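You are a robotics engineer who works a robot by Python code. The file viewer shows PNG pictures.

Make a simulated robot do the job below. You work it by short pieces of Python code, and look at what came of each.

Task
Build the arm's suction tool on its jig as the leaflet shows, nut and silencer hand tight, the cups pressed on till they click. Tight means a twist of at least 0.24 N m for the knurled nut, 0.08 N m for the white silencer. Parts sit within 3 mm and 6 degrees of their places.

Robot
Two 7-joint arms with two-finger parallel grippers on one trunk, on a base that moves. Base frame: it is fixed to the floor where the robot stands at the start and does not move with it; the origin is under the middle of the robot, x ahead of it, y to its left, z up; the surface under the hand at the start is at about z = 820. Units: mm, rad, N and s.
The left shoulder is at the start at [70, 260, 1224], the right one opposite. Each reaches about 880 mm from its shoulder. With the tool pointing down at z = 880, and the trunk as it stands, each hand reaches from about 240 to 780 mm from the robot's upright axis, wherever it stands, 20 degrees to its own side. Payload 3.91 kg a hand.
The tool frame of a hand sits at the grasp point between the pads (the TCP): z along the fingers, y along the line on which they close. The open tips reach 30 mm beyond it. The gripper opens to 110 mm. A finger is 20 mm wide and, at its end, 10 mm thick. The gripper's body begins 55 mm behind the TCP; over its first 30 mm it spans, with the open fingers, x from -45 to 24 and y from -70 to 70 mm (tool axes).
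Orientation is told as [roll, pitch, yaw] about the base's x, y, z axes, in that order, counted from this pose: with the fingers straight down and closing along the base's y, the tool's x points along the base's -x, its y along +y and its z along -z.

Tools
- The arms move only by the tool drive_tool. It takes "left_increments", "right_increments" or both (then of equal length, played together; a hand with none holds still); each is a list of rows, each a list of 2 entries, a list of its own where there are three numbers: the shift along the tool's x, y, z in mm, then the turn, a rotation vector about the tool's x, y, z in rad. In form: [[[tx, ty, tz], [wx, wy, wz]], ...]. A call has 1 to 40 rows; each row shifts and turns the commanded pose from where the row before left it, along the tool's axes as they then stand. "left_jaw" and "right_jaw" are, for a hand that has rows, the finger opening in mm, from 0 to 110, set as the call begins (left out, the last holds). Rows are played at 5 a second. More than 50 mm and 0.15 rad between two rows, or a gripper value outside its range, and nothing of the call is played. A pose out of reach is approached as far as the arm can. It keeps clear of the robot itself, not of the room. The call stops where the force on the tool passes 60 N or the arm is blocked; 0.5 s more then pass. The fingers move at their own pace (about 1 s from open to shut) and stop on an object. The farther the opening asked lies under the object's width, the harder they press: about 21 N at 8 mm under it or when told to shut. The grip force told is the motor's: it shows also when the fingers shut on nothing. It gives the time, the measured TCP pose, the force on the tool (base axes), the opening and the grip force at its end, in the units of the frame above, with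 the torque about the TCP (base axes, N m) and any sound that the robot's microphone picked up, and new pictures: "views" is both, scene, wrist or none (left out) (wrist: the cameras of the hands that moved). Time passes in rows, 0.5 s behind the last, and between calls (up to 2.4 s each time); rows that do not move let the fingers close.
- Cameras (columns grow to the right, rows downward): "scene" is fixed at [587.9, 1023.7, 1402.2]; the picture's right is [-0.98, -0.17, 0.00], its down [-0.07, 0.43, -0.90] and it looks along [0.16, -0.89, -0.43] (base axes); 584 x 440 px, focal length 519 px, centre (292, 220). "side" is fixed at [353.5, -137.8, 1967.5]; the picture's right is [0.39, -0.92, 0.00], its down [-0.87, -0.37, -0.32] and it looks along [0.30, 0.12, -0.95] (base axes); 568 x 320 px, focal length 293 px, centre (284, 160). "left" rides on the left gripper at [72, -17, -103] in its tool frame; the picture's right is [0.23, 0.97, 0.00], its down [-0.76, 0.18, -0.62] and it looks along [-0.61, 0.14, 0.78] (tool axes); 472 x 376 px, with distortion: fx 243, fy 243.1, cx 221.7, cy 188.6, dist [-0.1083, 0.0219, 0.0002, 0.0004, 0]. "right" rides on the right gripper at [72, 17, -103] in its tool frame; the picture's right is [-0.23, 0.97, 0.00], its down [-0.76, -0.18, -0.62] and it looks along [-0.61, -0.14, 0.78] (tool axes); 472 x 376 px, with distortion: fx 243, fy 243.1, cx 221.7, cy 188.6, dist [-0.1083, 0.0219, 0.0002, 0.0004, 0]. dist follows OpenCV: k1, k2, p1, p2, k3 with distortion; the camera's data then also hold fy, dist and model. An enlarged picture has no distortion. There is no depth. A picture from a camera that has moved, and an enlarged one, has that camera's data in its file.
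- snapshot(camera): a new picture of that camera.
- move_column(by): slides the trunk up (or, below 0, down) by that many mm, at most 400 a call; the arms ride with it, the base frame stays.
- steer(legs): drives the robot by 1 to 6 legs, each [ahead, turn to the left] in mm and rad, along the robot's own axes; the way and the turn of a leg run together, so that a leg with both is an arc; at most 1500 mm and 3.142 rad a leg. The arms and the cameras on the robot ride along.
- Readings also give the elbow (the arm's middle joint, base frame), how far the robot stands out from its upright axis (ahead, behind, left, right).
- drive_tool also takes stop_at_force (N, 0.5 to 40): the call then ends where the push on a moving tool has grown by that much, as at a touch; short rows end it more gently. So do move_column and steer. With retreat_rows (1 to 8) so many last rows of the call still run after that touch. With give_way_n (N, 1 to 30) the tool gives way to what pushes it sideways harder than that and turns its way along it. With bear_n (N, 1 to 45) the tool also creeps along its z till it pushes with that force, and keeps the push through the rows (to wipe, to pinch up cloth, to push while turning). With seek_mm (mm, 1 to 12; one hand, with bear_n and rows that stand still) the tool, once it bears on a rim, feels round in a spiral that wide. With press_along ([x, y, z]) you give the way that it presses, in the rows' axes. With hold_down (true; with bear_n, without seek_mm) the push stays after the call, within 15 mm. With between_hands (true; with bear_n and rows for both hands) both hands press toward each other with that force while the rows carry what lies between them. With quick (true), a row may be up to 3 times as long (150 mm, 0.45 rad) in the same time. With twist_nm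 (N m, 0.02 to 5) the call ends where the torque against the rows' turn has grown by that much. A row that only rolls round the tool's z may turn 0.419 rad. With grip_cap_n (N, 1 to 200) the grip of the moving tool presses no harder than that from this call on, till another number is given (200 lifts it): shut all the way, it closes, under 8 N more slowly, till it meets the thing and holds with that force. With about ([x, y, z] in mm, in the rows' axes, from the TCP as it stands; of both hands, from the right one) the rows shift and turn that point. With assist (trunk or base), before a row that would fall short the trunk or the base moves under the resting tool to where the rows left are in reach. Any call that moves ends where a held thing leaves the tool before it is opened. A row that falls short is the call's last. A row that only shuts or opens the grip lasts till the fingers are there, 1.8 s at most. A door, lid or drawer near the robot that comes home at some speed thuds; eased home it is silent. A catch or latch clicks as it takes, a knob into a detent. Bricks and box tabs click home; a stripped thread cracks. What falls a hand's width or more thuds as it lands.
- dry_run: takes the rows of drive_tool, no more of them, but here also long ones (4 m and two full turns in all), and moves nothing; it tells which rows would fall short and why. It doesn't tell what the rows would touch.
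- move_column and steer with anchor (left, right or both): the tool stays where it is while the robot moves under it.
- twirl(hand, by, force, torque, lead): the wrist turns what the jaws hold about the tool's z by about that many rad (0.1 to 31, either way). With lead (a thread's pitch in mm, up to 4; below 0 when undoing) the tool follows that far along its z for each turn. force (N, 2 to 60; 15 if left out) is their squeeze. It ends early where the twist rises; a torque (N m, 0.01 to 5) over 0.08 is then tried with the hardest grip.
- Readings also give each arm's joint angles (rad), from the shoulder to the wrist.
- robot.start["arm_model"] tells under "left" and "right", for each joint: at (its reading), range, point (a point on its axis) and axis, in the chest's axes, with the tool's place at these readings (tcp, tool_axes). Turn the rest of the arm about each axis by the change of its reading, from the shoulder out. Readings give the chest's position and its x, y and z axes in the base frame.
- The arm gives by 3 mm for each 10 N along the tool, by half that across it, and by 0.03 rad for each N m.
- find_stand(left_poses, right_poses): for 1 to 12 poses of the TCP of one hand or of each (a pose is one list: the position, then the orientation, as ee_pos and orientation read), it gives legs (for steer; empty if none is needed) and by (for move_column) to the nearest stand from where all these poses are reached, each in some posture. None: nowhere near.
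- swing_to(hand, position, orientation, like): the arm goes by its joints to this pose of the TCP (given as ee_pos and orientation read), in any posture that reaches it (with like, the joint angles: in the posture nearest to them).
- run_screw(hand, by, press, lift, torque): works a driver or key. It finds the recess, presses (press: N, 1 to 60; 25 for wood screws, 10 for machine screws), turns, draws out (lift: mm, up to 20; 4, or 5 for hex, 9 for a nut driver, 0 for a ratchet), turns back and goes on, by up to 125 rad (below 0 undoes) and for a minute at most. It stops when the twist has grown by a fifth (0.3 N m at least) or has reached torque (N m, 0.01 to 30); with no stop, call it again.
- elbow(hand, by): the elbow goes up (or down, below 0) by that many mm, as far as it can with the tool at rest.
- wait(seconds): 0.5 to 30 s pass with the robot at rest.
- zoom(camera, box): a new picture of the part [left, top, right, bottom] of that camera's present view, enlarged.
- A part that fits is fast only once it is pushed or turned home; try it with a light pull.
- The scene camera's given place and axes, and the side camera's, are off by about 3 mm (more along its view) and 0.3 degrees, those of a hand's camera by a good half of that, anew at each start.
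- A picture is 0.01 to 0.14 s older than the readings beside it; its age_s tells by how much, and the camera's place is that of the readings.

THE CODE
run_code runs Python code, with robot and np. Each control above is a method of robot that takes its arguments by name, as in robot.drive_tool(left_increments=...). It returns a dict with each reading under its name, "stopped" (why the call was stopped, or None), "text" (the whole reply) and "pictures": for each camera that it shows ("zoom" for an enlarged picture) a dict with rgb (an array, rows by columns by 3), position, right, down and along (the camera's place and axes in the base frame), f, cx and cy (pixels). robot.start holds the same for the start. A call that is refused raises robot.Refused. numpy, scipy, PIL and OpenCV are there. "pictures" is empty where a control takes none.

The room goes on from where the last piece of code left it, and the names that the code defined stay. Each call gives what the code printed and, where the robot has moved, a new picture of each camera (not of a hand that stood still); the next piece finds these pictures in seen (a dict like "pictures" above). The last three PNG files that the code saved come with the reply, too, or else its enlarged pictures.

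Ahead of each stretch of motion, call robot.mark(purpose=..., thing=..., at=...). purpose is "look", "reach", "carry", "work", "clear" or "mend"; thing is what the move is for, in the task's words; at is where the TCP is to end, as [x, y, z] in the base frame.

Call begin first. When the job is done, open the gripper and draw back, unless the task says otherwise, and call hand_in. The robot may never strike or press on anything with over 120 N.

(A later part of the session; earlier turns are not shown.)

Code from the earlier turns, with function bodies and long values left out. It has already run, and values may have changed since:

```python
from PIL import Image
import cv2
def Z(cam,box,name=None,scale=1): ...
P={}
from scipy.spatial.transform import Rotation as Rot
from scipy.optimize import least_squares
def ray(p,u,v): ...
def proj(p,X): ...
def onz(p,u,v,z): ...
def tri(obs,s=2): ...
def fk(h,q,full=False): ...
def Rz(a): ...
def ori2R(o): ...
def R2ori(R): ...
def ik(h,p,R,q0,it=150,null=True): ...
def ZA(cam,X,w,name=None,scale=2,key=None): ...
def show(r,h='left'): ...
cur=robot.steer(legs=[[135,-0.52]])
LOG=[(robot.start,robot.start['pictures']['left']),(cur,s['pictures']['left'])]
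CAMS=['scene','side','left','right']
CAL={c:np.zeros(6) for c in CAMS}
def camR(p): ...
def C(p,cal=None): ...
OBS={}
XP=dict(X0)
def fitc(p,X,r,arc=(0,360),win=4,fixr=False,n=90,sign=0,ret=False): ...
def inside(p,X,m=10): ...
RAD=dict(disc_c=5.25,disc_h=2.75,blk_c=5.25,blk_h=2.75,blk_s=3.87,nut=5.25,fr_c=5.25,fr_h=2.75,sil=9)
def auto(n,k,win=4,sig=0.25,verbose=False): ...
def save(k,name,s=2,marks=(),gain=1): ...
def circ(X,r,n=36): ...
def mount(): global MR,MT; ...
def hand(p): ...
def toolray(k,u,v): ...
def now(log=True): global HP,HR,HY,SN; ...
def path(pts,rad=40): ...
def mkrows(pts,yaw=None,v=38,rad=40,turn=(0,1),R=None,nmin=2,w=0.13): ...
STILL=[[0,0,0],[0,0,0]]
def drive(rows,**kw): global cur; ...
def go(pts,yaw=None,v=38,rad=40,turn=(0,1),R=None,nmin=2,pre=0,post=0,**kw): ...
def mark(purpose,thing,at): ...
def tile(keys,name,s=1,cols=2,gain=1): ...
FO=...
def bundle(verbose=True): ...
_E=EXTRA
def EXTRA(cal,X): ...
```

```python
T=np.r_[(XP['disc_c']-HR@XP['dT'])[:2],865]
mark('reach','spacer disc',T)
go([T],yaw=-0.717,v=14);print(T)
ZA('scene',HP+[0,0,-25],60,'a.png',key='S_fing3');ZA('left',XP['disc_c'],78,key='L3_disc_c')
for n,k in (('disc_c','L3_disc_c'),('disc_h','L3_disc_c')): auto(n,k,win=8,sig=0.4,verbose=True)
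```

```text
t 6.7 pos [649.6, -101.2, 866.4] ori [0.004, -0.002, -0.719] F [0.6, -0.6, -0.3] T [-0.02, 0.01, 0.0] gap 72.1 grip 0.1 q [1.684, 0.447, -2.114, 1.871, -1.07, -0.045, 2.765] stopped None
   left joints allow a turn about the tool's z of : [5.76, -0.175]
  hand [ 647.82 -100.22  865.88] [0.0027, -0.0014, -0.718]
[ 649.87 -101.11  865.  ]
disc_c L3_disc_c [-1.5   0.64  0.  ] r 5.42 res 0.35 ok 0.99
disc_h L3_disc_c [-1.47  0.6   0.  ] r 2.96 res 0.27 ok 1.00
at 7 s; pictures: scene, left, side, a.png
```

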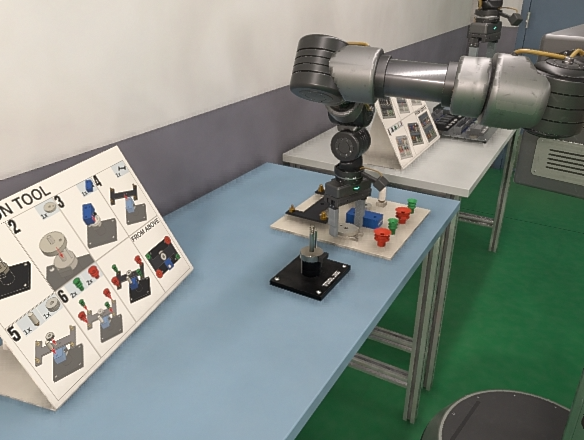

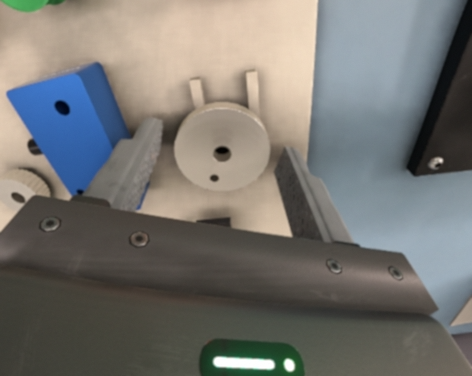

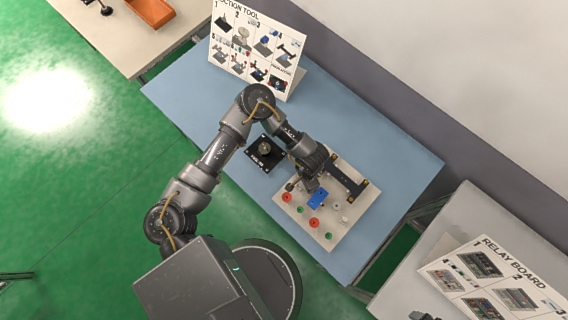

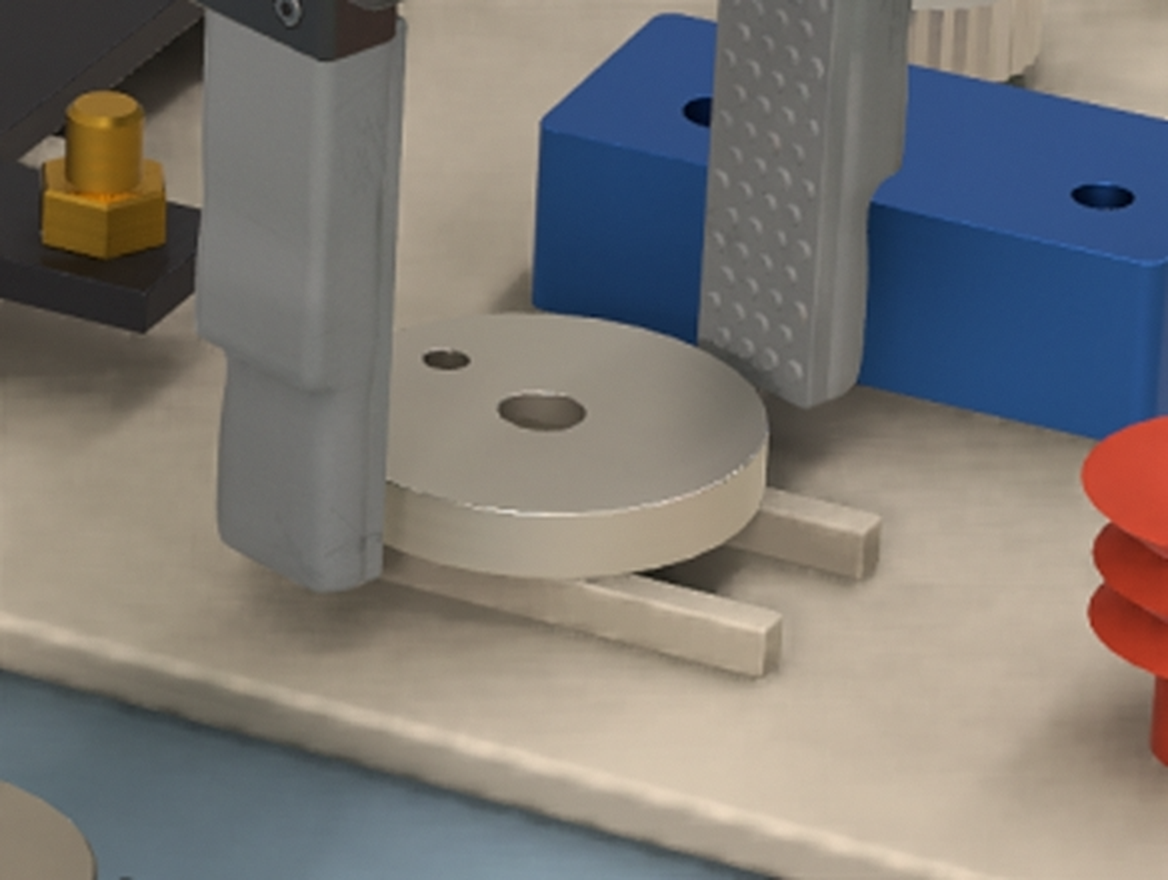

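```python
print(mount()[0],MT)
DS={};DS0={}
def stopkey(p): return (p['cam'],)+tuple(np.round(p['position'],1))
def regstop(r,p):
    p['cam']='left';k=stopkey(p);R=camR(p)@MR.T;t=p['position']-R@MT
    d=np.r_[np.array(r['left_ee_pos'])-t,1e3*Rot.from_matrix(ori2R(r['left_orientation'])@R.T).as_rotvec()]*0.5
    if k not in DS: DS0[k]=d;DS[k]=d.copy()
    return k
for r,p in LOG: print(DS[regstop(r,p)])
def nominal(p):
    if '_R' not in p:p['_R']=camR(p)
    if p['cam'] in('left','right'):
        R=p['_R']@MR.T;return p['position']-R@MT,R
    return p['position'],np.eye(3)
def hand(p,ds=None):
    if isinstance(p,str):p=P[p]
    if p['cam']!='left':p=p['hp']
    t,R=nominal(p);d=(ds or DS).get(stopkey(p),np.zeros(6))
    return t+d[:3],cv2.Rodrigues(d[3:]*1e-3)[0]@R
def C(p,cal=None,ds=None):
    if isinstance(p,str):p=P[p]
    if p.get('_done'):return p
    c=(cal or CAL)[p['cam']];t,_=nominal(p);R=p['_R'];pos=p['position']
    if p['cam'] in('left','right'):
        d=(ds or DS).get(stopkey(p),np.zeros(6));dR=cv2.Rodrigues(d[3:]*1e-3)[0]
        pos=t+d[:3]+dR@(pos-t);R=dR@R
    q=dict(p);q['_done']=True;q['position']=pos+R@c[:3];R=R@cv2.Rodrigues(c[3:]*1e-3)[0]
    q['right'],q['down'],q['along']=R.T;return q
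def now(log=True):
    global HP,HR,HY,SN
    SN=robot.snapshot(camera='left')['pictures']['left'];SN['cam']='left';regstop(cur,SN)
    if log: LOG.append((cur,{k:v for k,v in SN.items() if k!='rgb'}))
    HP,HR=hand(SN);HY=R2ori(HR)[2]
    return HP,R2ori(HR)
_ZA=ZA
def ZA(cam,X,w,name=None,scale=2,key=None):
    p=_ZA(cam,X,w,name,scale,key)
    if cam!='left':p['hp']={k:v for k,v in SN.items() if k!='rgb'}
    return p
now(False);P['S_fing3']['hp']=SN
FO+=[('S_fing3','L3_disc_c',72.1,1,1,382/2,578/2),('S_fing3','L3_disc_c',72.1,1,-1,806/2,408/2)]
from scipy.sparse import lil_matrix
PRI={}
def bundle(verbose=True,free=None):
    global HP,HR,HY
    names=sorted({n for n,k in OBS})+['pad','dT'];keys=list(OBS)
    for k in {k for n,k in OBS}:
        nominal(P[k])
        if P[k]['cam']=='right' and stopkey(P[k]) not in DS: DS[stopkey(P[k])]=np.zeros(6);DS0[stopkey(P[k])]=np.zeros(6)
    hpic=lambda k:P[k] if P[k]['cam']=='left' else P[k]['hp']
    stops=sorted({stopkey(P[k]) for n,k in OBS if P[k]['cam'] in('left','right')}|{stopkey(hpic(k)) for n,k in OBS if n[:2]=='h_'});ns=len(stops)
    sig=np.concatenate([np.array([3,3,6,5,5,5])*(1 if c in('scene','side') else .6) for c in CAMS])
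    ni=np.array([names.index(n) for n,k in keys]);uv=np.array([OBS[k] for k in keys]);Xi=np.array([XP[n] for n in names])
    TT=np.zeros((len(keys),3));RR=np.tile(np.eye(3),(len(keys),1,1));hi=np.full(len(keys),ns)
    for i,(n,k) in enumerate(keys):
        if n[:2]=='h_': TT[i],RR[i]=nominal(hpic(k));hi[i]=stops.index(stopkey(hpic(k)))
    si=np.array([stops.index(stopkey(P[k])) if P[k]['cam'] in('left','right') else ns for n,k in keys]);CT=np.array([nominal(P[k])[0] for n,k in keys])
    ci=np.array([CAMS.index(P[k]['cam']) for n,k in keys]);CR=np.array([P[k]['_R'] for n,k in keys]);CP=np.array([P[k]['position'] for n,k in keys]);K=np.array([[P[k]['f'],P[k]['cx'],P[k]['cy']] for n,k in keys])
    D0=np.array([DS0[s] for s in stops]);o=24+6*ns
    mv=lambda A,x:np.einsum('nij,nj->ni',A,x);mt=lambda A,x:np.einsum('nji,nj->ni',A,x)
    def f(x):
        cc=x[:24].reshape(4,6);cal=dict(zip(CAMS,cc));X=x[o:].reshape(-1,3);D=np.vstack([x[24:o].reshape(-1,6),np.zeros(6)]);ds=dict(zip(stops,D))
        dR=Rot.from_rotvec(cc[:,3:]*1e-3).as_matrix();sR=Rot.from_rotvec(D[:,3:]*1e-3).as_matrix()
        Y=mv(sR[hi],mv(RR,X[ni]))+TT+D[hi,:3]
        Y=mt(sR[si],Y-CT-D[si,:3])+CT
        Y=mt(dR[ci],mt(CR,Y-CP)-cc[ci,:3])
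        r=(K[:,1:]+K[:,:1]*Y[:,:2]/Y[:,2:]-uv[:,:2])/uv[:,2:]
        w,e,zt=X[-2];ex=[]
        for k,h,g,sx,sy,u,v in FO:
            t,R=hand(h,ds);ex.append(proj(C(k,cal,ds),t+R@(X[-1]+[sx*w,sy*(g/2+e),zt]))-[u,v])
        Xd=dict(zip(names,X));pr=[np.atleast_1d(g(Xd)) for g in PRI.values()]+[[]]
        return np.r_[r.ravel(),x[:24]/sig,((D[:-1]-D0)/[.6,.6,.5,.9,.9,.9]).ravel(),(X-Xi).ravel()/50,X[-1]/0.3,EXTRA(cal,Xd),np.concatenate(pr),np.ravel(ex)/1.2]
    x=np.r_[np.concatenate([CAL[c] for c in CAMS]),np.concatenate([DS[s] for s in stops]),Xi.ravel()]
    for it in range(2):
        r=f(x);J=np.array([(f(x+1e-4*np.eye(1,len(x),i)[0])-r)*1e4 for i in range(len(x))]).T;dx=np.zeros(len(x))
        for j in range(15):
            wgt=1/np.sqrt(1+((r+J@dx)/2.5)**2);A=J.T@(J*wgt[:,None]);dx=-np.linalg.solve(A,J.T@(wgt*r))
        x=x+dx
    fun=f(x);sd=np.sqrt(np.diag(np.linalg.inv(A)))
    for i,c in enumerate(CAMS):
        CAL[c]=x[6*i:6*i+6]
        if verbose is True or c=='left':print(c,CAL[c],'+-',sd[6*i:6*i+6])
    for i,s in enumerate(stops):
        DS[s]=x[24+6*i:30+6*i]
        if verbose is True or s==stopkey(SN):print(s[0],np.array(s[1:]),DS[s],'prior',DS0[s],'+-',sd[24+6*i:30+6*i])
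    for i,n in enumerate(names):
        XP[n]=x[o+3*i:o+3+3*i]
        if verbose is True or (verbose and n in verbose):print(n,XP[n],'+-',sd[o+3*i:o+3+3*i])
    r=fun[:2*len(keys)].reshape(-1,2)
    print('rms %.2f'%np.sqrt((r**2).mean()),[(keys[i],(r[i]*uv[i,2]).round(1).tolist()) for i in np.where(np.abs(r).max(1)>2.5)[0]],'fing %.1f'%np.abs(fun[-2*len(FO):]).max())
    HP,HR=hand(SN);HY=R2ori(HR)[2];print('hand',HP,R2ori(HR).round(4).tolist())
import time;t0=time.time();bundle();print(time.time()-t0)
print(HR.T@(XP['disc_c']-HP))
```

```text
[[  71.38  -16.76 -105.37]
 [  72.63  -17.83 -105.18]
 [  71.62  -18.58 -104.71]
 [  73.86  -18.16 -104.57]] [  72.37  -17.83 -104.96]
[-0.5  -0.53 -0.21 -0.48 -0.32 -0.74]
[ 0.11 -0.07 -0.11  0.24  0.45  0.95]
[-0.04  0.53  0.12  0.03 -0.    0.15]
[ 0.67 -0.37  0.2   0.21 -0.47 -0.37]
scene [ 3.93 -0.36 -3.04  0.39  0.22 -1.02] +- [1.52 1.44 1.97 1.32 1.23 1.31]
side [-1.23 -0.23 -0.33 -0.23 -1.83  0.62] +- [2.24 2.26 1.49 1.95 1.95 1.18]
left [ 0.72  0.19  3.13 -1.79 -1.    0.57] +- [0.34 0.41 0.51 1.19 1.18 0.87]
right [ 0.19  2.29  3.62 -1.48 -1.87 -2.17] +- [0.97 1.07 1.21 1.87 1.88 1.35]
left [ 507.3   38.6 1320.7] [-0.34 -0.8  -0.23 -0.29 -0.17 -0.2 ] prior [-0.5  -0.53 -0.21 -0.48 -0.32 -0.74] +- [0.43 0.43 0.4  0.74 0.81 0.61]
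left [ 583.4  -68.5 1007.5] [-1.46  0.88  0.35 -0.32  0.    0.02] prior [-0.04  0.53  0.12  0.03 -0.    0.15] +- [0.22 0.38 0.26 0.79 0.85 0.62]
left [ 586.7 -254.8 1320.5] [-0.19 -0.39 -0.07  0.38  0.41 -0.01] prior [ 0.11 -0.07 -0.11  0.24  0.45  0.95] +- [0.42 0.45 0.42 0.78 0.82 0.65]
right [ 346.1 -315.9 1281.1] [ 0.24 -0.03  0.05 -0.26 -0.01  0.04] prior [0. 0. 0. 0. 0. 0.] +- [0.59 0.58 0.49 0.88 0.88 0.87]
blk_c [ 631.31 -171.18  855.79] +- [0.36 0.49 0.4 ]
blk_h [ 625.42 -188.19  855.77] +- [0.36 0.5  0.41]
blk_s [ 582.21 -154.2   855.81] +- [0.36 0.49 0.4 ]
disc_c [ 648.71 -100.46  845.85] +- [0.35 0.48 0.32]
disc_h [ 661.68 -112.88  845.82] +- [0.35 0.49 0.33]
fr_c [ 722.22 -228.18  847.84] +- [0.43 0.58 0.48]
fr_h [ 715.96 -245.15  847.83] +- [0.42 0.57 0.49]
j1 [639.94  60.28 837.25] +- [0.42 0.54 0.02]
j2 [680.28 169.   837.25] +- [0.48 0.6  0.1 ]
j3 [770.33 135.42 837.24] +- [0.49 0.6  0.1 ]
j4 [729.48  26.8  837.27] +- [0.46 0.53 0.1 ]
nut [ 609.12 -245.19  846.76] +- [0.39 0.53 0.49]
pin [698.97  80.94 924.74] +- [0.4  0.5  0.26]
sil [ 566.99 -287.78  881.28] +- [0.43 0.55 0.6 ]
stud [705.2   97.66 941.69] +- [0.42 0.5  0.28]
tray_c1 [540.91  -1.25 829.  ] +- [0.44 0.59 0.44]
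pad [ 9.8   0.82 27.41] +- [0.07 0.11 0.53]
dT [ 0.08 -0.08  0.  ] +- [0.29 0.29 0.3 ]
rms 0.47 [] fing 1.8
hand [ 648.93 -100.83  866.2 ] [0.0035, -0.0018, -0.7186]
0.2737083435058594
[ 0.45  0.07 20.36]
at 7 s; pictures: none, as the robot has not moved
```

```python
def auto(n,k,win=4,sig=0.4,verbose=True,X=None,r=None,tol=0.3,**kw):
    if X is None:
        X=XP[n]
        if n[:2]=='h_': t,R=hand(k);X=t+R@X
    r=r or RAD[n]
    if not inside(k,X,10):return
    o=fitc(k,X,r,win=win,**kw)
    good=bool(o and abs(o[1]-r)<tol and o[2]<0.5 and o[3]>0.8)
    if verbose and o:print(n,k,o[0]-X,'r %.2f res %.2f ok %.2f'%o[1:],good)
    if good: OBS[n,k]=(*proj(C(k),o[0]),sig);return o
for n,k in (('disc_c','L3_disc_c'),('disc_h','L3_disc_c')): auto(n,k,win=8)
bundle(['disc_c','stud','pad'])
print(HR.T@(XP['disc_c']-HP))
drive([[[0,0,1],[0,0,0]],STILL,STILL,STILL],left_jaw=42)
print(cur['text'])
```

```text
disc_c L3_disc_c [ 0.64 -0.64  0.  ] r 5.40 res 0.31 ok 1.00 True
disc_h L3_disc_c [ 0.64 -0.65  0.  ] r 2.95 res 0.30 ok 1.00 True
left [ 0.66  0.08  3.   -3.09 -0.98  0.54] +- [0.34 0.43 0.52 1.29 1.16 0.87]
left [581.7 -66.4 970.8] [ 0.88  0.11 -0.05  0.17 -0.44 -0.21] prior [ 0.67 -0.37  0.2   0.21 -0.47 -0.37] +- [0.39 0.36 0.36 0.89 0.89 0.88]
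disc_c [ 649.46 -100.64  845.85] +- [0.47 0.45 0.32]
stud [705.9   97.57 941.73] +- [0.51 0.52 0.29]
pad [ 9.81  0.81 27.27] +- [0.07 0.1  0.55]
rms 0.46 [] fing 1.8
hand [ 649.15 -100.36  865.96] [0.0035, -0.0018, -0.7185]
[-0.38 -0.07 20.11]
t 8.1 pos [649.9, -101.3, 865.9] ori [0.004, -0.002, -0.719] F [-0.1, 0.3, 2.1] T [0.02, 0.03, 0.01] gap 54.9 grip 21.1 q [1.682, 0.445, -2.114, 1.868, -1.07, -0.045, 2.763] stopped None
   left_mean force : [0.22, 0.62, 2.88]
   right_mean force : [0.05, -0.22, 0.18]
   left joints allow a turn about the tool's z of : [5.76, -0.175]
  hand [ 649.23 -100.97  865.75] [0.0036, -0.0017, -0.7186]
time: 8.1
left_ee_pos: [649.9, -101.3, 865.9]
left_orientation: [0.004, -0.002, -0.719]
left_wrist_force: [-0.1, 0.3, 2.1]
left_mean force: [0.22, 0.62, 2.88]
left_torque: [0.02, 0.03, 0.01]
left_finger_gap: 54.9
left_grasp_force: 21.1
left_joint angles: [1.682, 0.445, -2.114, 1.868, -1.07, -0.045, 2.763]
left_elbow: [695.5, 99.1, 1246.1]
right_ee_pos: [325.3, -535.5, 1178.7]
right_orientation: [-0.001, 0.0, -0.528]
right_wrist_force: [-1.4, 0.0, 0.1]
right_mean force: [0.05, -0.22, 0.18]
right_torque: [0.0, 0.03, -0.01]
right_finger_gap: 110.1
right_grasp_force: 0.0
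right_joint angles: [-0.354, 2.56, 0.494, 2.135, -0.918, 0.681, 2.812]
right_elbow: [81.1, -534.3, 1517.5]
left joints allow a turn about the tool's z of: [5.76, -0.175]
trunk travel left (down, up): [-734.0, 206.0]
robot x, y, heading: [125.4, -35.3, -0.528]
stands out: [537.0, 284.0, 475.0, 534.0]
chest position: [128.7, -35.2, 1222.7]
chest axes: [[0.8643, -0.503, 0.0001], [0.503, 0.8643, 0.0001], [-0.0001, 0.0, 1.0]]
at 8 s; pictures: scene, left, side
```

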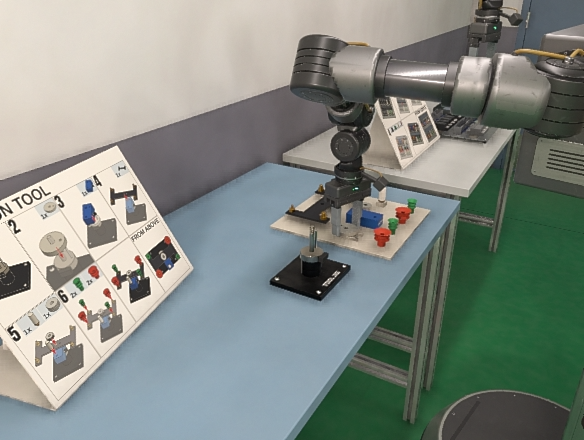

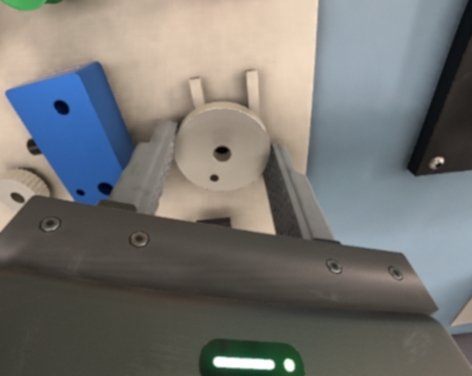

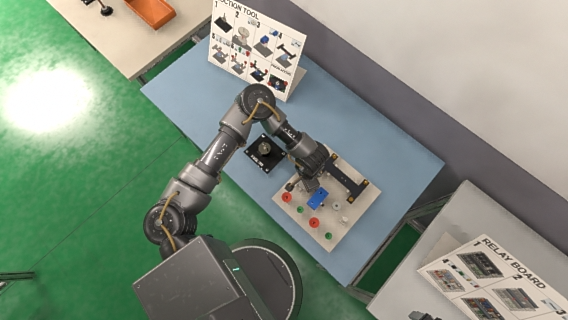

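```python
JA=np.radians(-20.5);U=np.array([np.cos(JA),np.sin(JA),0]);V=np.array([-np.sin(JA),np.cos(JA),0]);ZZ=np.array([0,0,1.])
def ang(d): return np.arctan2(d[1],d[0])
def take(ns,tag):
    """record held points in tool axes"""
    for n in ns:
        XP['h_'+n]=HR.T@(XP[n]-HP);RAD['h_'+n]=RAD[n]
def W(n): return HP+HR@XP[n] if n[:2]=='h_' else XP[n]
take(['disc_c','disc_h'],'');RG=HR.copy()
ZA('left',XP['disc_c'],78,key='L4_disc')
for n in('disc_c','disc_h'):
    o=fitc('L4_disc',XP[n],RAD[n],win=10);XP['h_'+n]=HR.T@(o[0]-HP);print(XP['h_'+n],o[1:])
dth=(JA-np.pi/2)-ang(W('h_disc_h')-W('h_disc_c'));print(np.degrees(dth))
RT=Rz(dth)@RG
T=XP['stud']-10*U-48*V+42*ZZ
mark('carry','spacer disc',T)
go([HP+[0,0,95],T],R=RT,rad=70,turn=(0.08,0.95));print(T)
ZA('left',XP['stud']-[0,0,10],78,'a.png',key='L5_stud');ZA('left',W('h_disc_c'),78,key='L5_disc');ZA('scene',(W('h_disc_c')+XP['stud'])/2,70,'b.png',key='S5')
```

```text
[-0.15 -0.16 19.9 ] (np.float64(5.406648234234722), np.float64(0.394911927066168), np.float64(1.0))
[-18.11  -0.99  19.95] (np.float64(2.9548162531162254), np.float64(0.30554636114911277), np.float64(0.9888888888888889))
-66.70631174599279
t 11.6 pos [681.8, 57.1, 982.9] ori [-0.002, -0.005, -1.89] F [-0.3, -0.2, -1.3] T [0.0, 0.02, -0.01] gap 54.9 grip 20.7 q [2.073, 0.892, -2.225, 2.162, -1.19, 0.122, 1.401] stopped None
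   left joints allow a turn about the tool's z of : [4.363, -1.571]
  hand [681.67  56.13 982.52] [-0.0009, -0.0045, -1.8885]
[679.72  56.11 983.73]
at 12 s; pictures: scene, left, side, a.png, b.png
```

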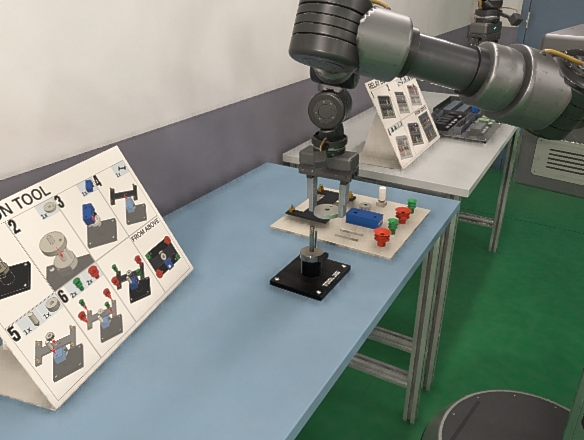

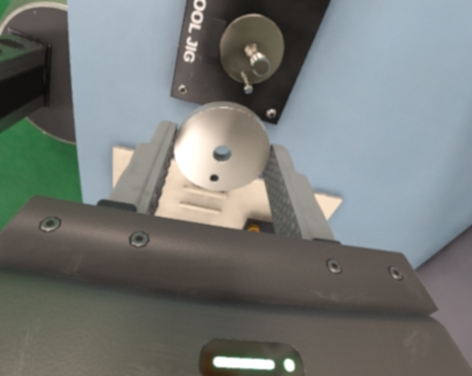

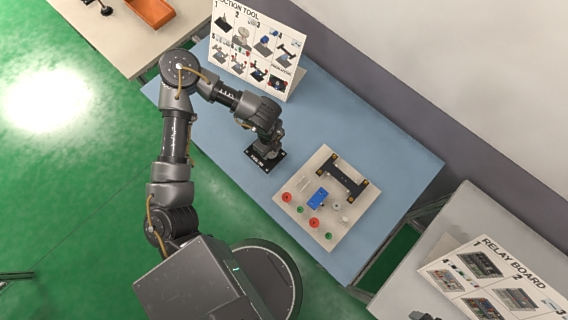

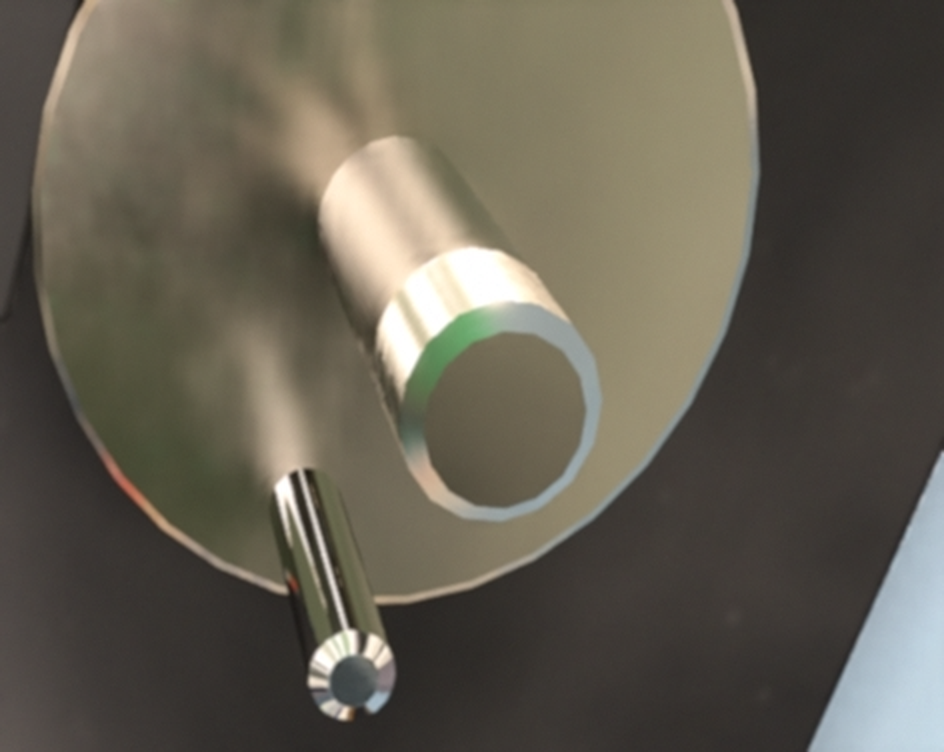

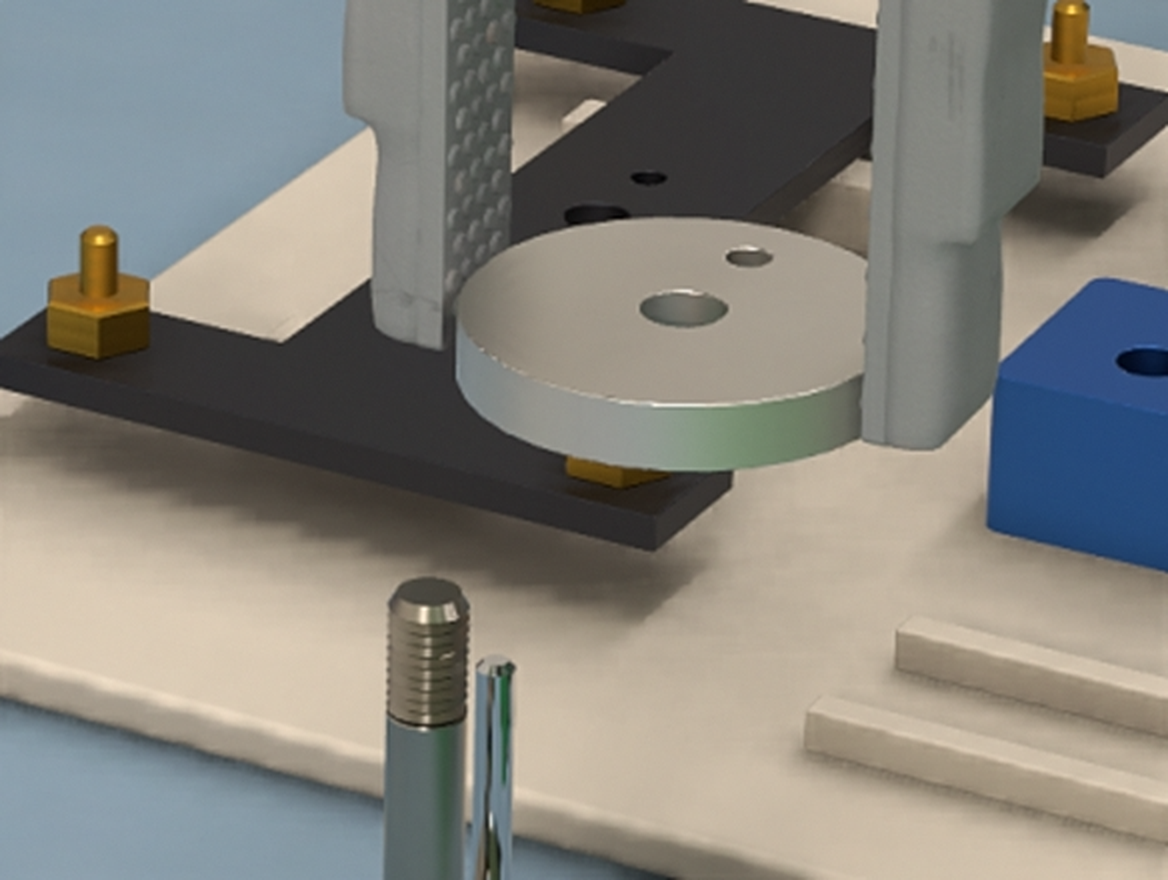

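```python
RAD['stud']=4;RAD['pin']=1.4
auto('stud','L5_stud',X=onz(C('L5_stud'),505/2,419/2,XP['stud'][2]),win=4)
auto('pin','L5_stud',X=onz(C('L5_stud'),354/2,680/2,XP['pin'][2]),win=3)
auto('stud','S5',win=2.5);auto('stud','L0_stud',win=2.5)
for n in('h_disc_c','h_disc_h'):
    auto(n,'L5_disc',win=6);auto(n,'S5',win=5,sig=0.3)
for n in('j1','j4'): ZA('left',XP[n],78,key='L5_'+n);RAD[n]=2.1;auto(n,'L5_'+n,win=5,sign=1,sig=0.6)
bundle(['stud','pin','h_disc_c','h_disc_h','pad'])
print(np.degrees([ang(XP['pin']-XP['stud']),ang(W('h_disc_h')-W('h_disc_c')),ang(XP['j4']-XP['j1'])]))
save('L5_stud','a.png',marks=[circ(XP['stud'],4),circ(XP['stud']-57*ZZ,5),circ(XP['stud']-57*ZZ,24),circ(XP['pin']-40*ZZ,2.5)])
tile(['L5_j1','L5_j4','L5_disc'],'b.png')
```

```text
stud L5_stud [-0.01 -0.12  0.  ] r 3.95 res 0.20 ok 0.99 True
pin L5_stud [ 0.01 -0.05  0.  ] r 1.44 res 0.18 ok 0.98 True
stud S5 [-0.03  0.28  0.  ] r 3.92 res 0.10 ok 0.96 True
stud L0_stud [0.31 0.21 0.  ] r 4.04 res 0.17 ok 0.88 True
h_disc_c L5_disc [-0.01  0.14  0.  ] r 5.46 res 0.41 ok 0.93 True
h_disc_c S5 [-1.03  0.65  0.  ] r 5.36 res 0.20 ok 1.00 True
h_disc_h L5_disc [-0.03  0.03  0.  ] r 2.94 res 0.33 ok 0.96 True
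h_disc_h S5 [-0.96  0.73  0.  ] r 2.83 res 0.11 ok 1.00 True
j1 L5_j1 [ 1.22 -0.7   0.  ] r 2.38 res 0.09 ok 1.00 True
j4 L5_j4 [0.04 0.3  0.  ] r 2.09 res 0.66 ok 0.29 False
left [ 0.56  0.01  3.09 -3.64 -1.46  0.5 ] +- [0.31 0.38 0.49 1.13 1.   0.84]
left [ 687.2  129.9 1086.8] [-0.42  1.35  0.22 -0.08  1.49 -1.43] prior [ 0.13  0.97  0.38 -0.11  1.21 -1.55] +- [0.41 0.41 0.35 0.86 0.84 0.87]
h_disc_c [ 0.22 -0.45 19.35] +- [0.36 0.27 0.5 ]
h_disc_h [-17.8   -1.24  19.45] +- [0.4  0.27 0.52]
pin [700.02  80.46 924.87] +- [0.4  0.41 0.24]
stud [706.3   97.32 941.85] +- [0.4  0.42 0.25]
pad [ 9.81  0.79 27.29] +- [0.07 0.1  0.51]
rms 0.49 [] fing 1.7
hand [681.12  56.5  982.36] [-0.0012, -0.0046, -1.8883]
[-110.45 -110.69  -20.51]
at 12 s; pictures: a.png, b.png
```

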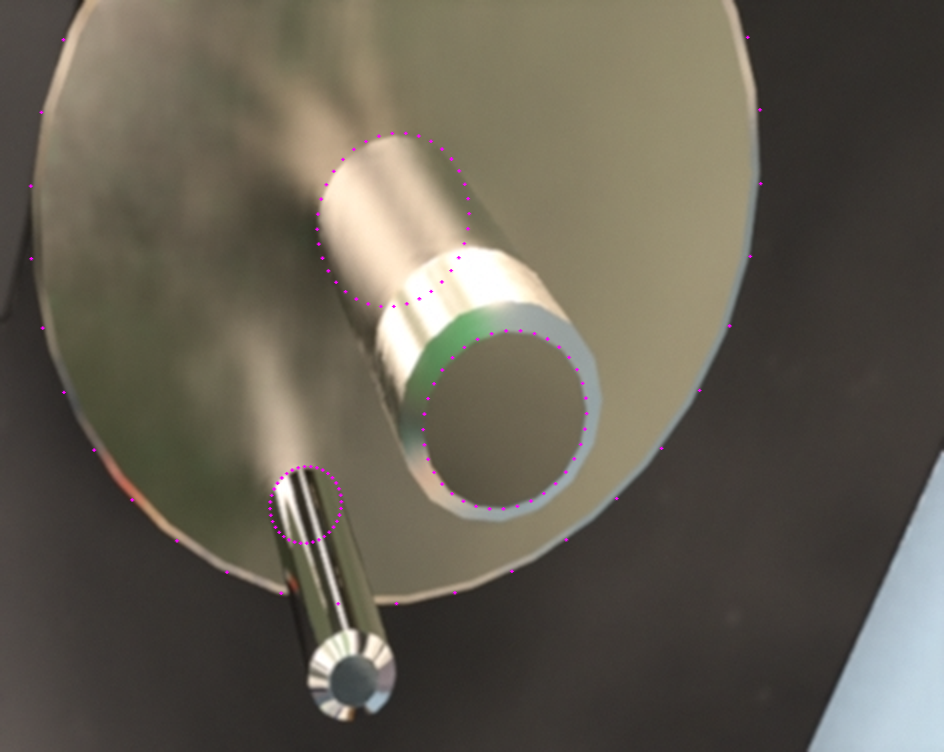

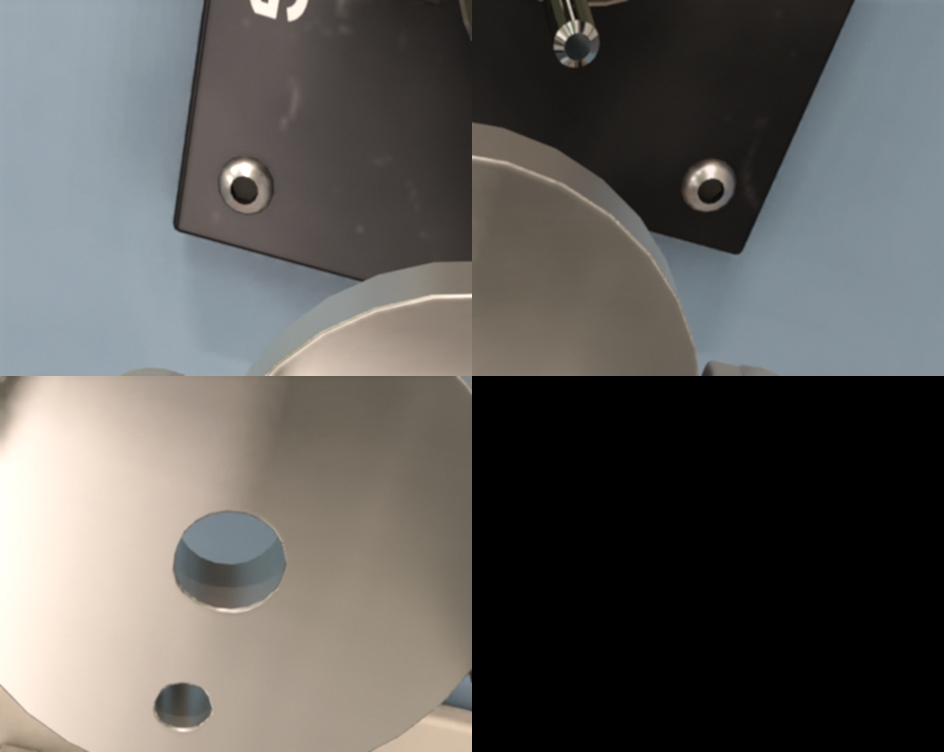

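```python
def level(dyaw=0):
    """orientation that keeps the held part as level as it lay, at the present yaw + dyaw"""
    return Rz(HY+dyaw-R2ori(RG)[2])@RG
RT=level(np.radians(-110.48)-ang(W('h_disc_h')-W('h_disc_c')))
T=XP['stud']+12.5*ZZ-RT@XP['h_disc_c']
mark('carry','spacer disc',T)
go([T+[-2,-4,6],T],R=RT,v=16,rad=10,post=1);print(T,R2ori(RT).tolist())
ZA('left',W('h_disc_c'),60,'a.png',key='L6_disc');ZA('scene',XP['stud'],60,'b.png',key='S6');ZA('left',XP['stud']-57*ZZ,78,'c.png',key='L6_fl')
```

```text
t 13.3 pos [706.4, 98.1, 974.3] ori [0.005, -0.001, -1.88] F [-0.5, -1.0, 0.3] T [0.02, -0.02, 0.02] gap 54.9 grip 20.9 q [2.08, 1.0, -2.255, 2.093, -1.223, 0.106, 1.239] stopped None
   left joints allow a turn about the tool's z of : [4.189, -1.745]
  hand [706.64  97.63 974.4 ] [0.0047, -0.0011, -1.8786]
[706.61  97.02 973.7 ] [0.0035976956719911968, -0.0017177168693052192, -1.8847239715814332]
at 13 s; pictures: scene, left, side, a.png, b.png, c.png
```

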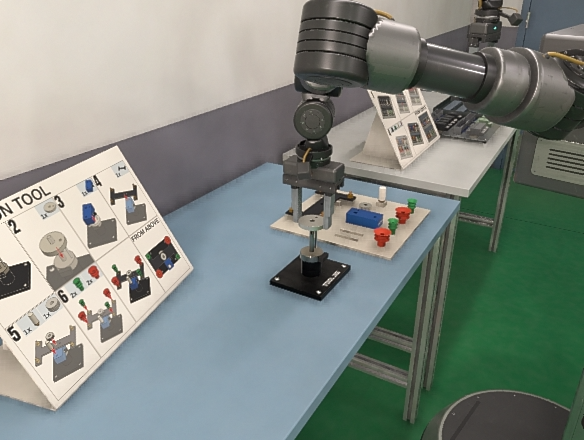

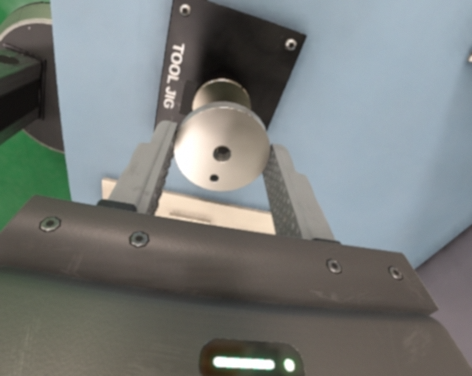

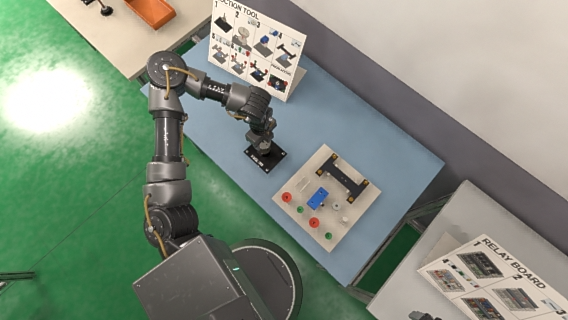

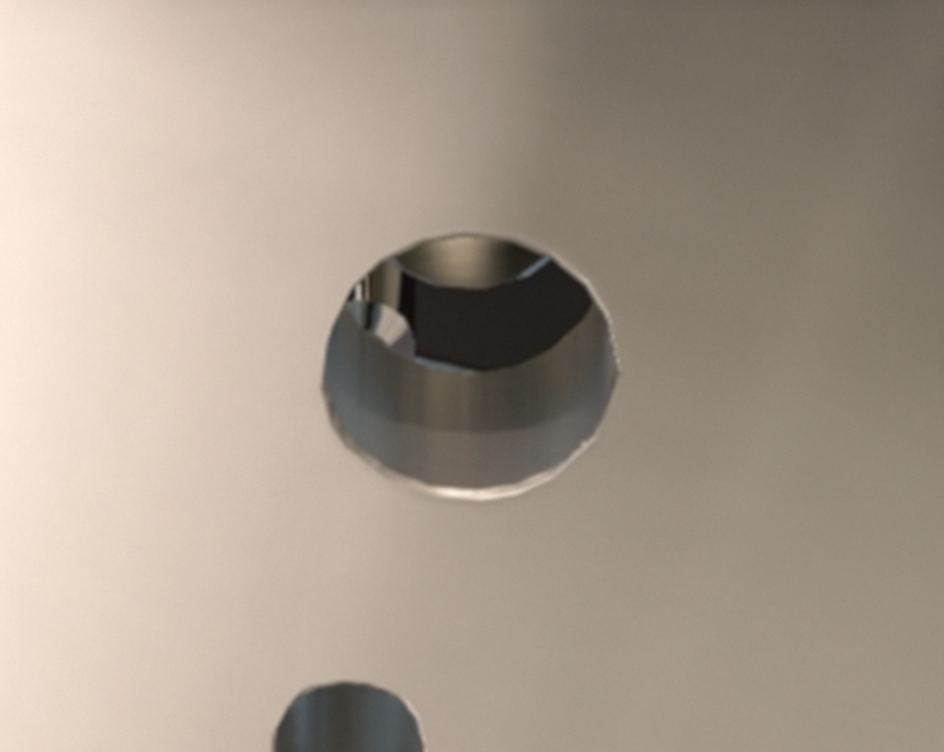

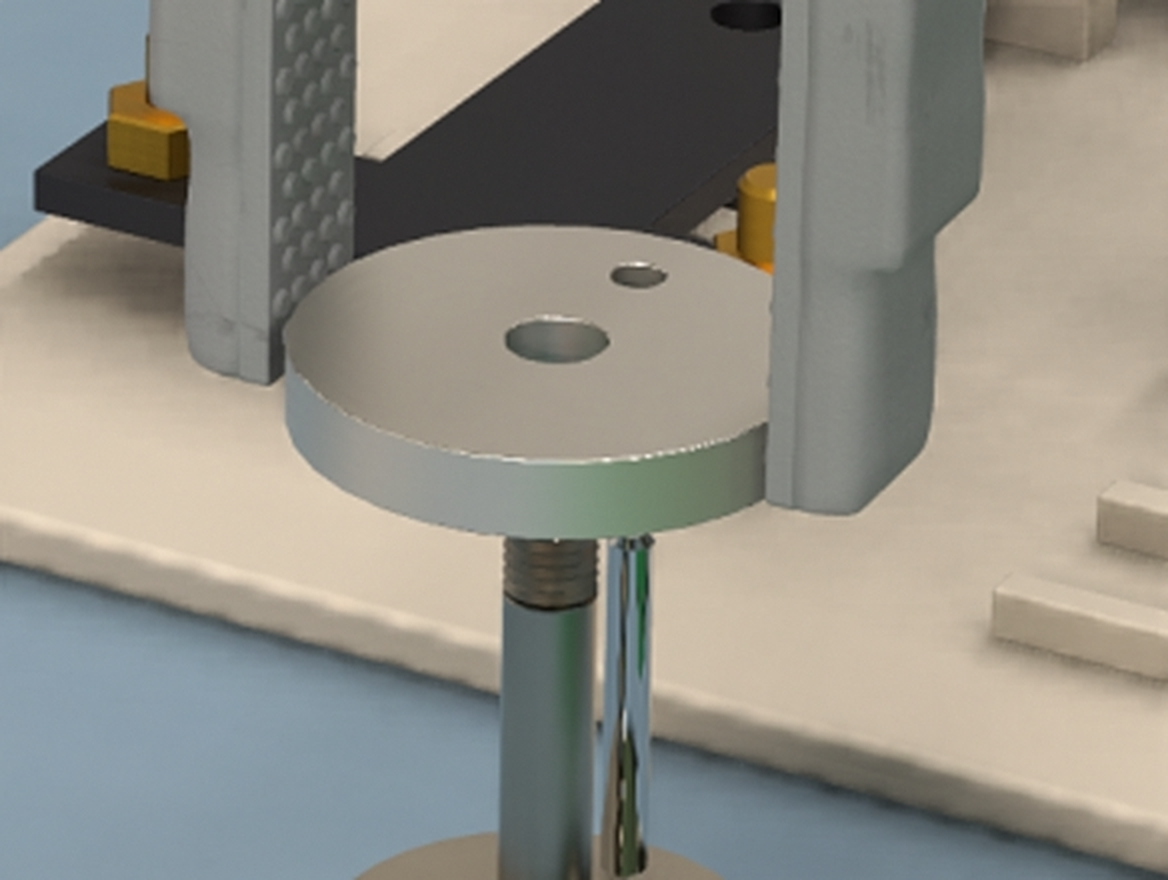

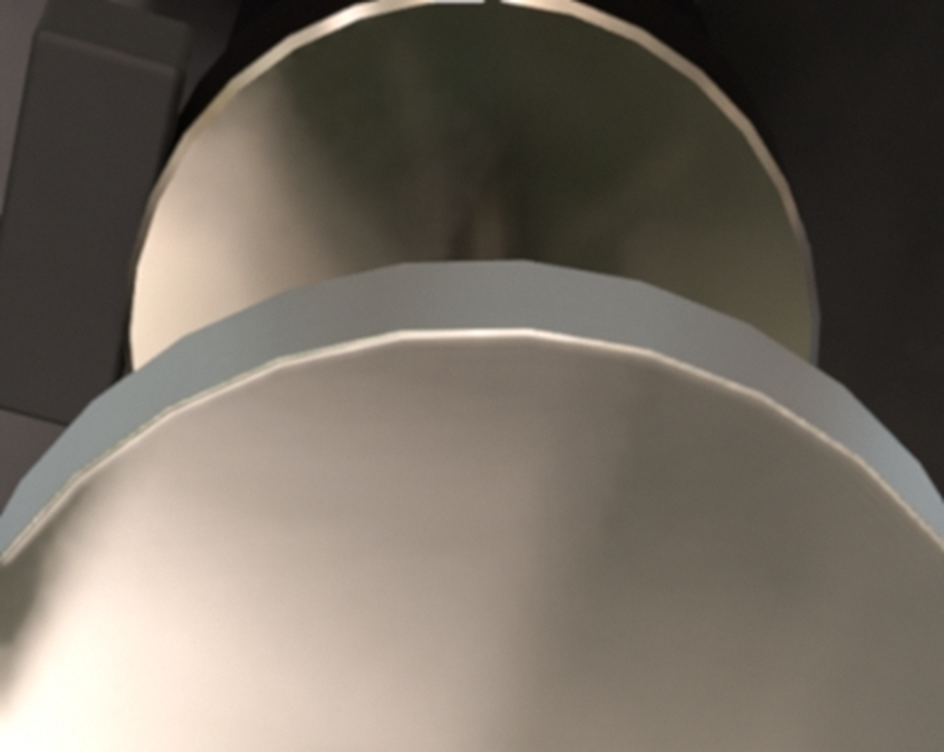

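```python
from scipy.ndimage import label,binary_opening
def screw(n,k,sig=0.6):
    p=C(k)
    if not inside(k,XP[n],22):return
    u,v=proj(p,XP[n]);g=p['rgb'].astype(float).mean(2);rp=np.linalg.norm(proj(p,circ(XP[n],2.2))-[u,v],axis=1).mean()
    yy,xx=np.mgrid[:g.shape[0],:g.shape[1]]+.5
    for it in range(2):
        d=np.hypot(xx-u,yy-v);lo=np.median(g[d<rp*.5]);hi=np.percentile(g[(d>rp*1.15)&(d<rp*1.35)],20)
        m=binary_opening((g<lo+0.45*(hi-lo))&(d<rp*1.5),iterations=max(1,int(rp/5)));L,_=label(m);m=L==L[int(v),int(u)]
        if L[int(v),int(u)]==0:print(n,k,'no blob');return
        u,v=xx[m].mean(),yy[m].mean()
    ratio=np.sqrt(m.sum()/np.pi)/rp;good=0.85<ratio<1.15
    print(n,k,onz(p,u,v,XP[n][2])-XP[n],'size %.2f'%ratio,good)
    if good:OBS[n,k]=(u,v,sig)
for n in('j2','j3'): ZA('left',XP[n],78,key='L6_'+n);screw(n,'L6_'+n)
for n in('j1','j4'): screw(n,'L5_'+n)
for n in('h_disc_c','h_disc_h'): auto(n,'S6',win=5,sig=0.3)
auto('h_disc_c','L6_disc',win=5,sig=0.6)
bundle(['stud','pin','h_disc_c','h_disc_h'])
print(W('h_disc_c')-XP['stud'],W('h_disc_h')-XP['pin'])
save('L6_disc','a.png',marks=[circ(XP['stud'],3.95,60),circ(W('h_disc_c')-10*ZZ,5.25,60),circ(XP['pin']-1.2*ZZ,2.5,30)])
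save('L6_fl','b.png',marks=[circ(XP['stud']-57.5*ZZ,24,90)])
```

```text
j2 L6_j2 [0.23 0.08 0.  ] size 1.05 True
j3 L6_j3 [0.   0.22 0.  ] size 1.06 True
j1 L5_j1 [-0.02 -0.06  0.  ] size 1.07 True
j4 L5_j4 [ 0.11 -0.39  0.  ] size 1.06 True
h_disc_c S6 [-0.37  0.4   0.  ] r 5.32 res 0.28 ok 1.00 True
h_disc_h S6 [-0.33  0.38  0.  ] r 2.85 res 0.21 ok 1.00 True
h_disc_c L6_disc [-0.   -0.05  0.  ] r 5.39 res 0.45 ok 0.90 True
left [ 0.57  0.13  3.24 -2.95 -1.62  0.51] +- [0.29 0.35 0.45 1.01 0.92 0.82]
left [ 711.3  171.8 1079.3] [-0.45  0.3  -0.31 -0.06 -0.66 -1.62] prior [-0.24  0.47 -0.1  -0.01 -0.3  -1.44] +- [0.35 0.39 0.3  0.88 0.8  0.85]
h_disc_c [ 0.05 -0.43 19.55] +- [0.33 0.26 0.42]
h_disc_h [-17.94  -1.23  19.62] +- [0.36 0.26 0.43]
pin [700.04  80.47 924.82] +- [0.34 0.36 0.23]
stud [706.33  97.32 941.8 ] +- [0.35 0.37 0.23]
rms 0.50 [] fing 1.8
hand [706.44  97.46 974.2 ] [0.0051, -0.001, -1.8787]
[-0.21  0.27 12.85] [-0.12  0.21 29.76]
at 13 s; pictures: a.png, b.png
```

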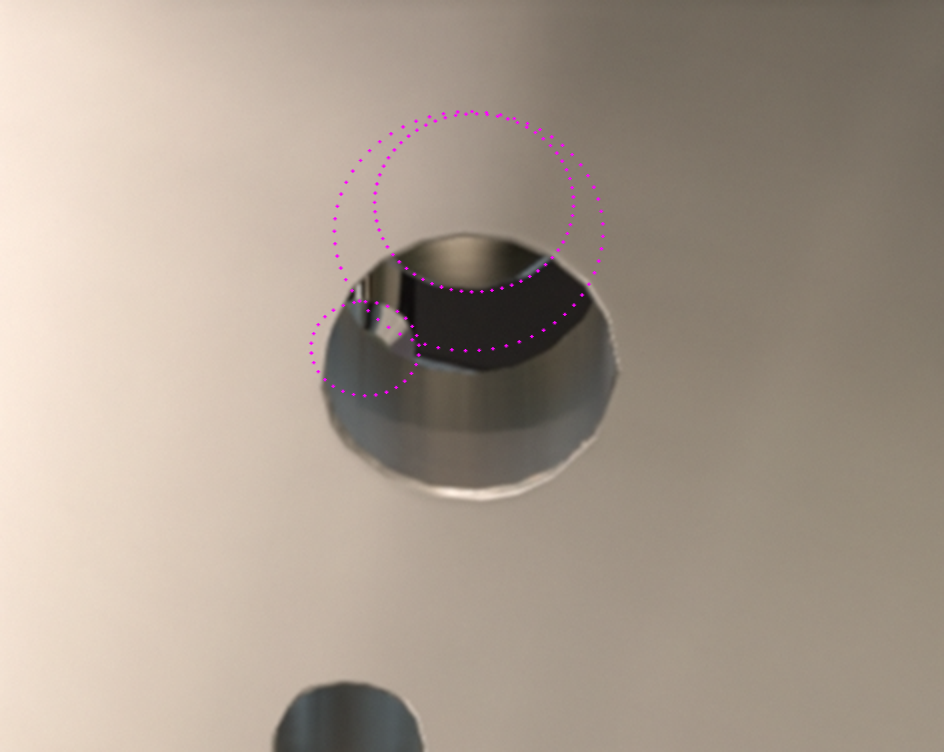

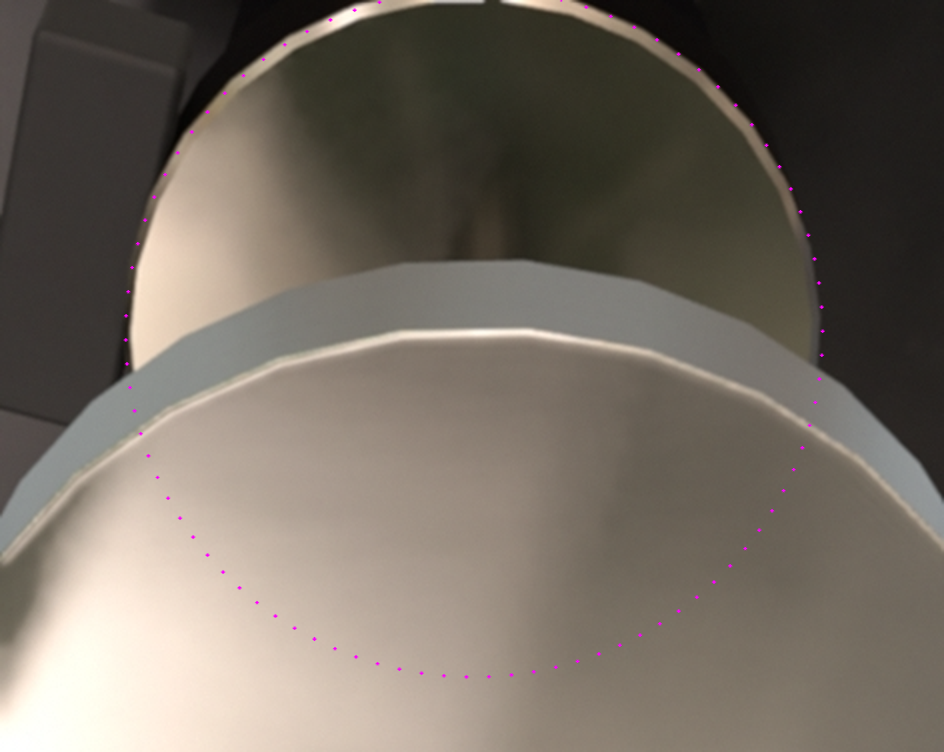

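```python
def wrows(ds):
    return [[(HR.T@np.array(d,float)).tolist(),[0,0,0]] for d in ds]
e=XP['stud']-W('h_disc_c')
mark('carry','spacer disc',HP+[0,0,-60])
drive(wrows([[e[0],e[1],-1.5],[0,0,-2.5],[0,0,-3]]+[[0,0,-4]]*12+[[0,0,-3],[0,0,-2],[0,0,-1]]),stop_at_force=8)
print(W('h_disc_c')-XP['stud'])
ZA('left',W('h_disc_c'),110,'a.png',key='L7_disc');ZA('scene',W('h_disc_c'),60,'b.png',key='S7');
```

```text
t 17.2 pos [706.7, 95.9, 913.5] ori [0.005, -0.002, -1.879] F [-1.7, 2.2, 1.2] T [0.1, 0.07, 0.0] gap 54.9 grip 20.6 q [1.859, 1.009, -2.169, 2.039, -1.187, -0.023, 1.199] stopped None
   left joints allow a turn about the tool's z of : [4.189, -1.745]
  hand [707.1   96.55 913.69] [0.0038, -0.0002, -1.8787]
[  0.44  -0.62 -47.66]
at 17 s; pictures: scene, left, side, a.png, b.png
```

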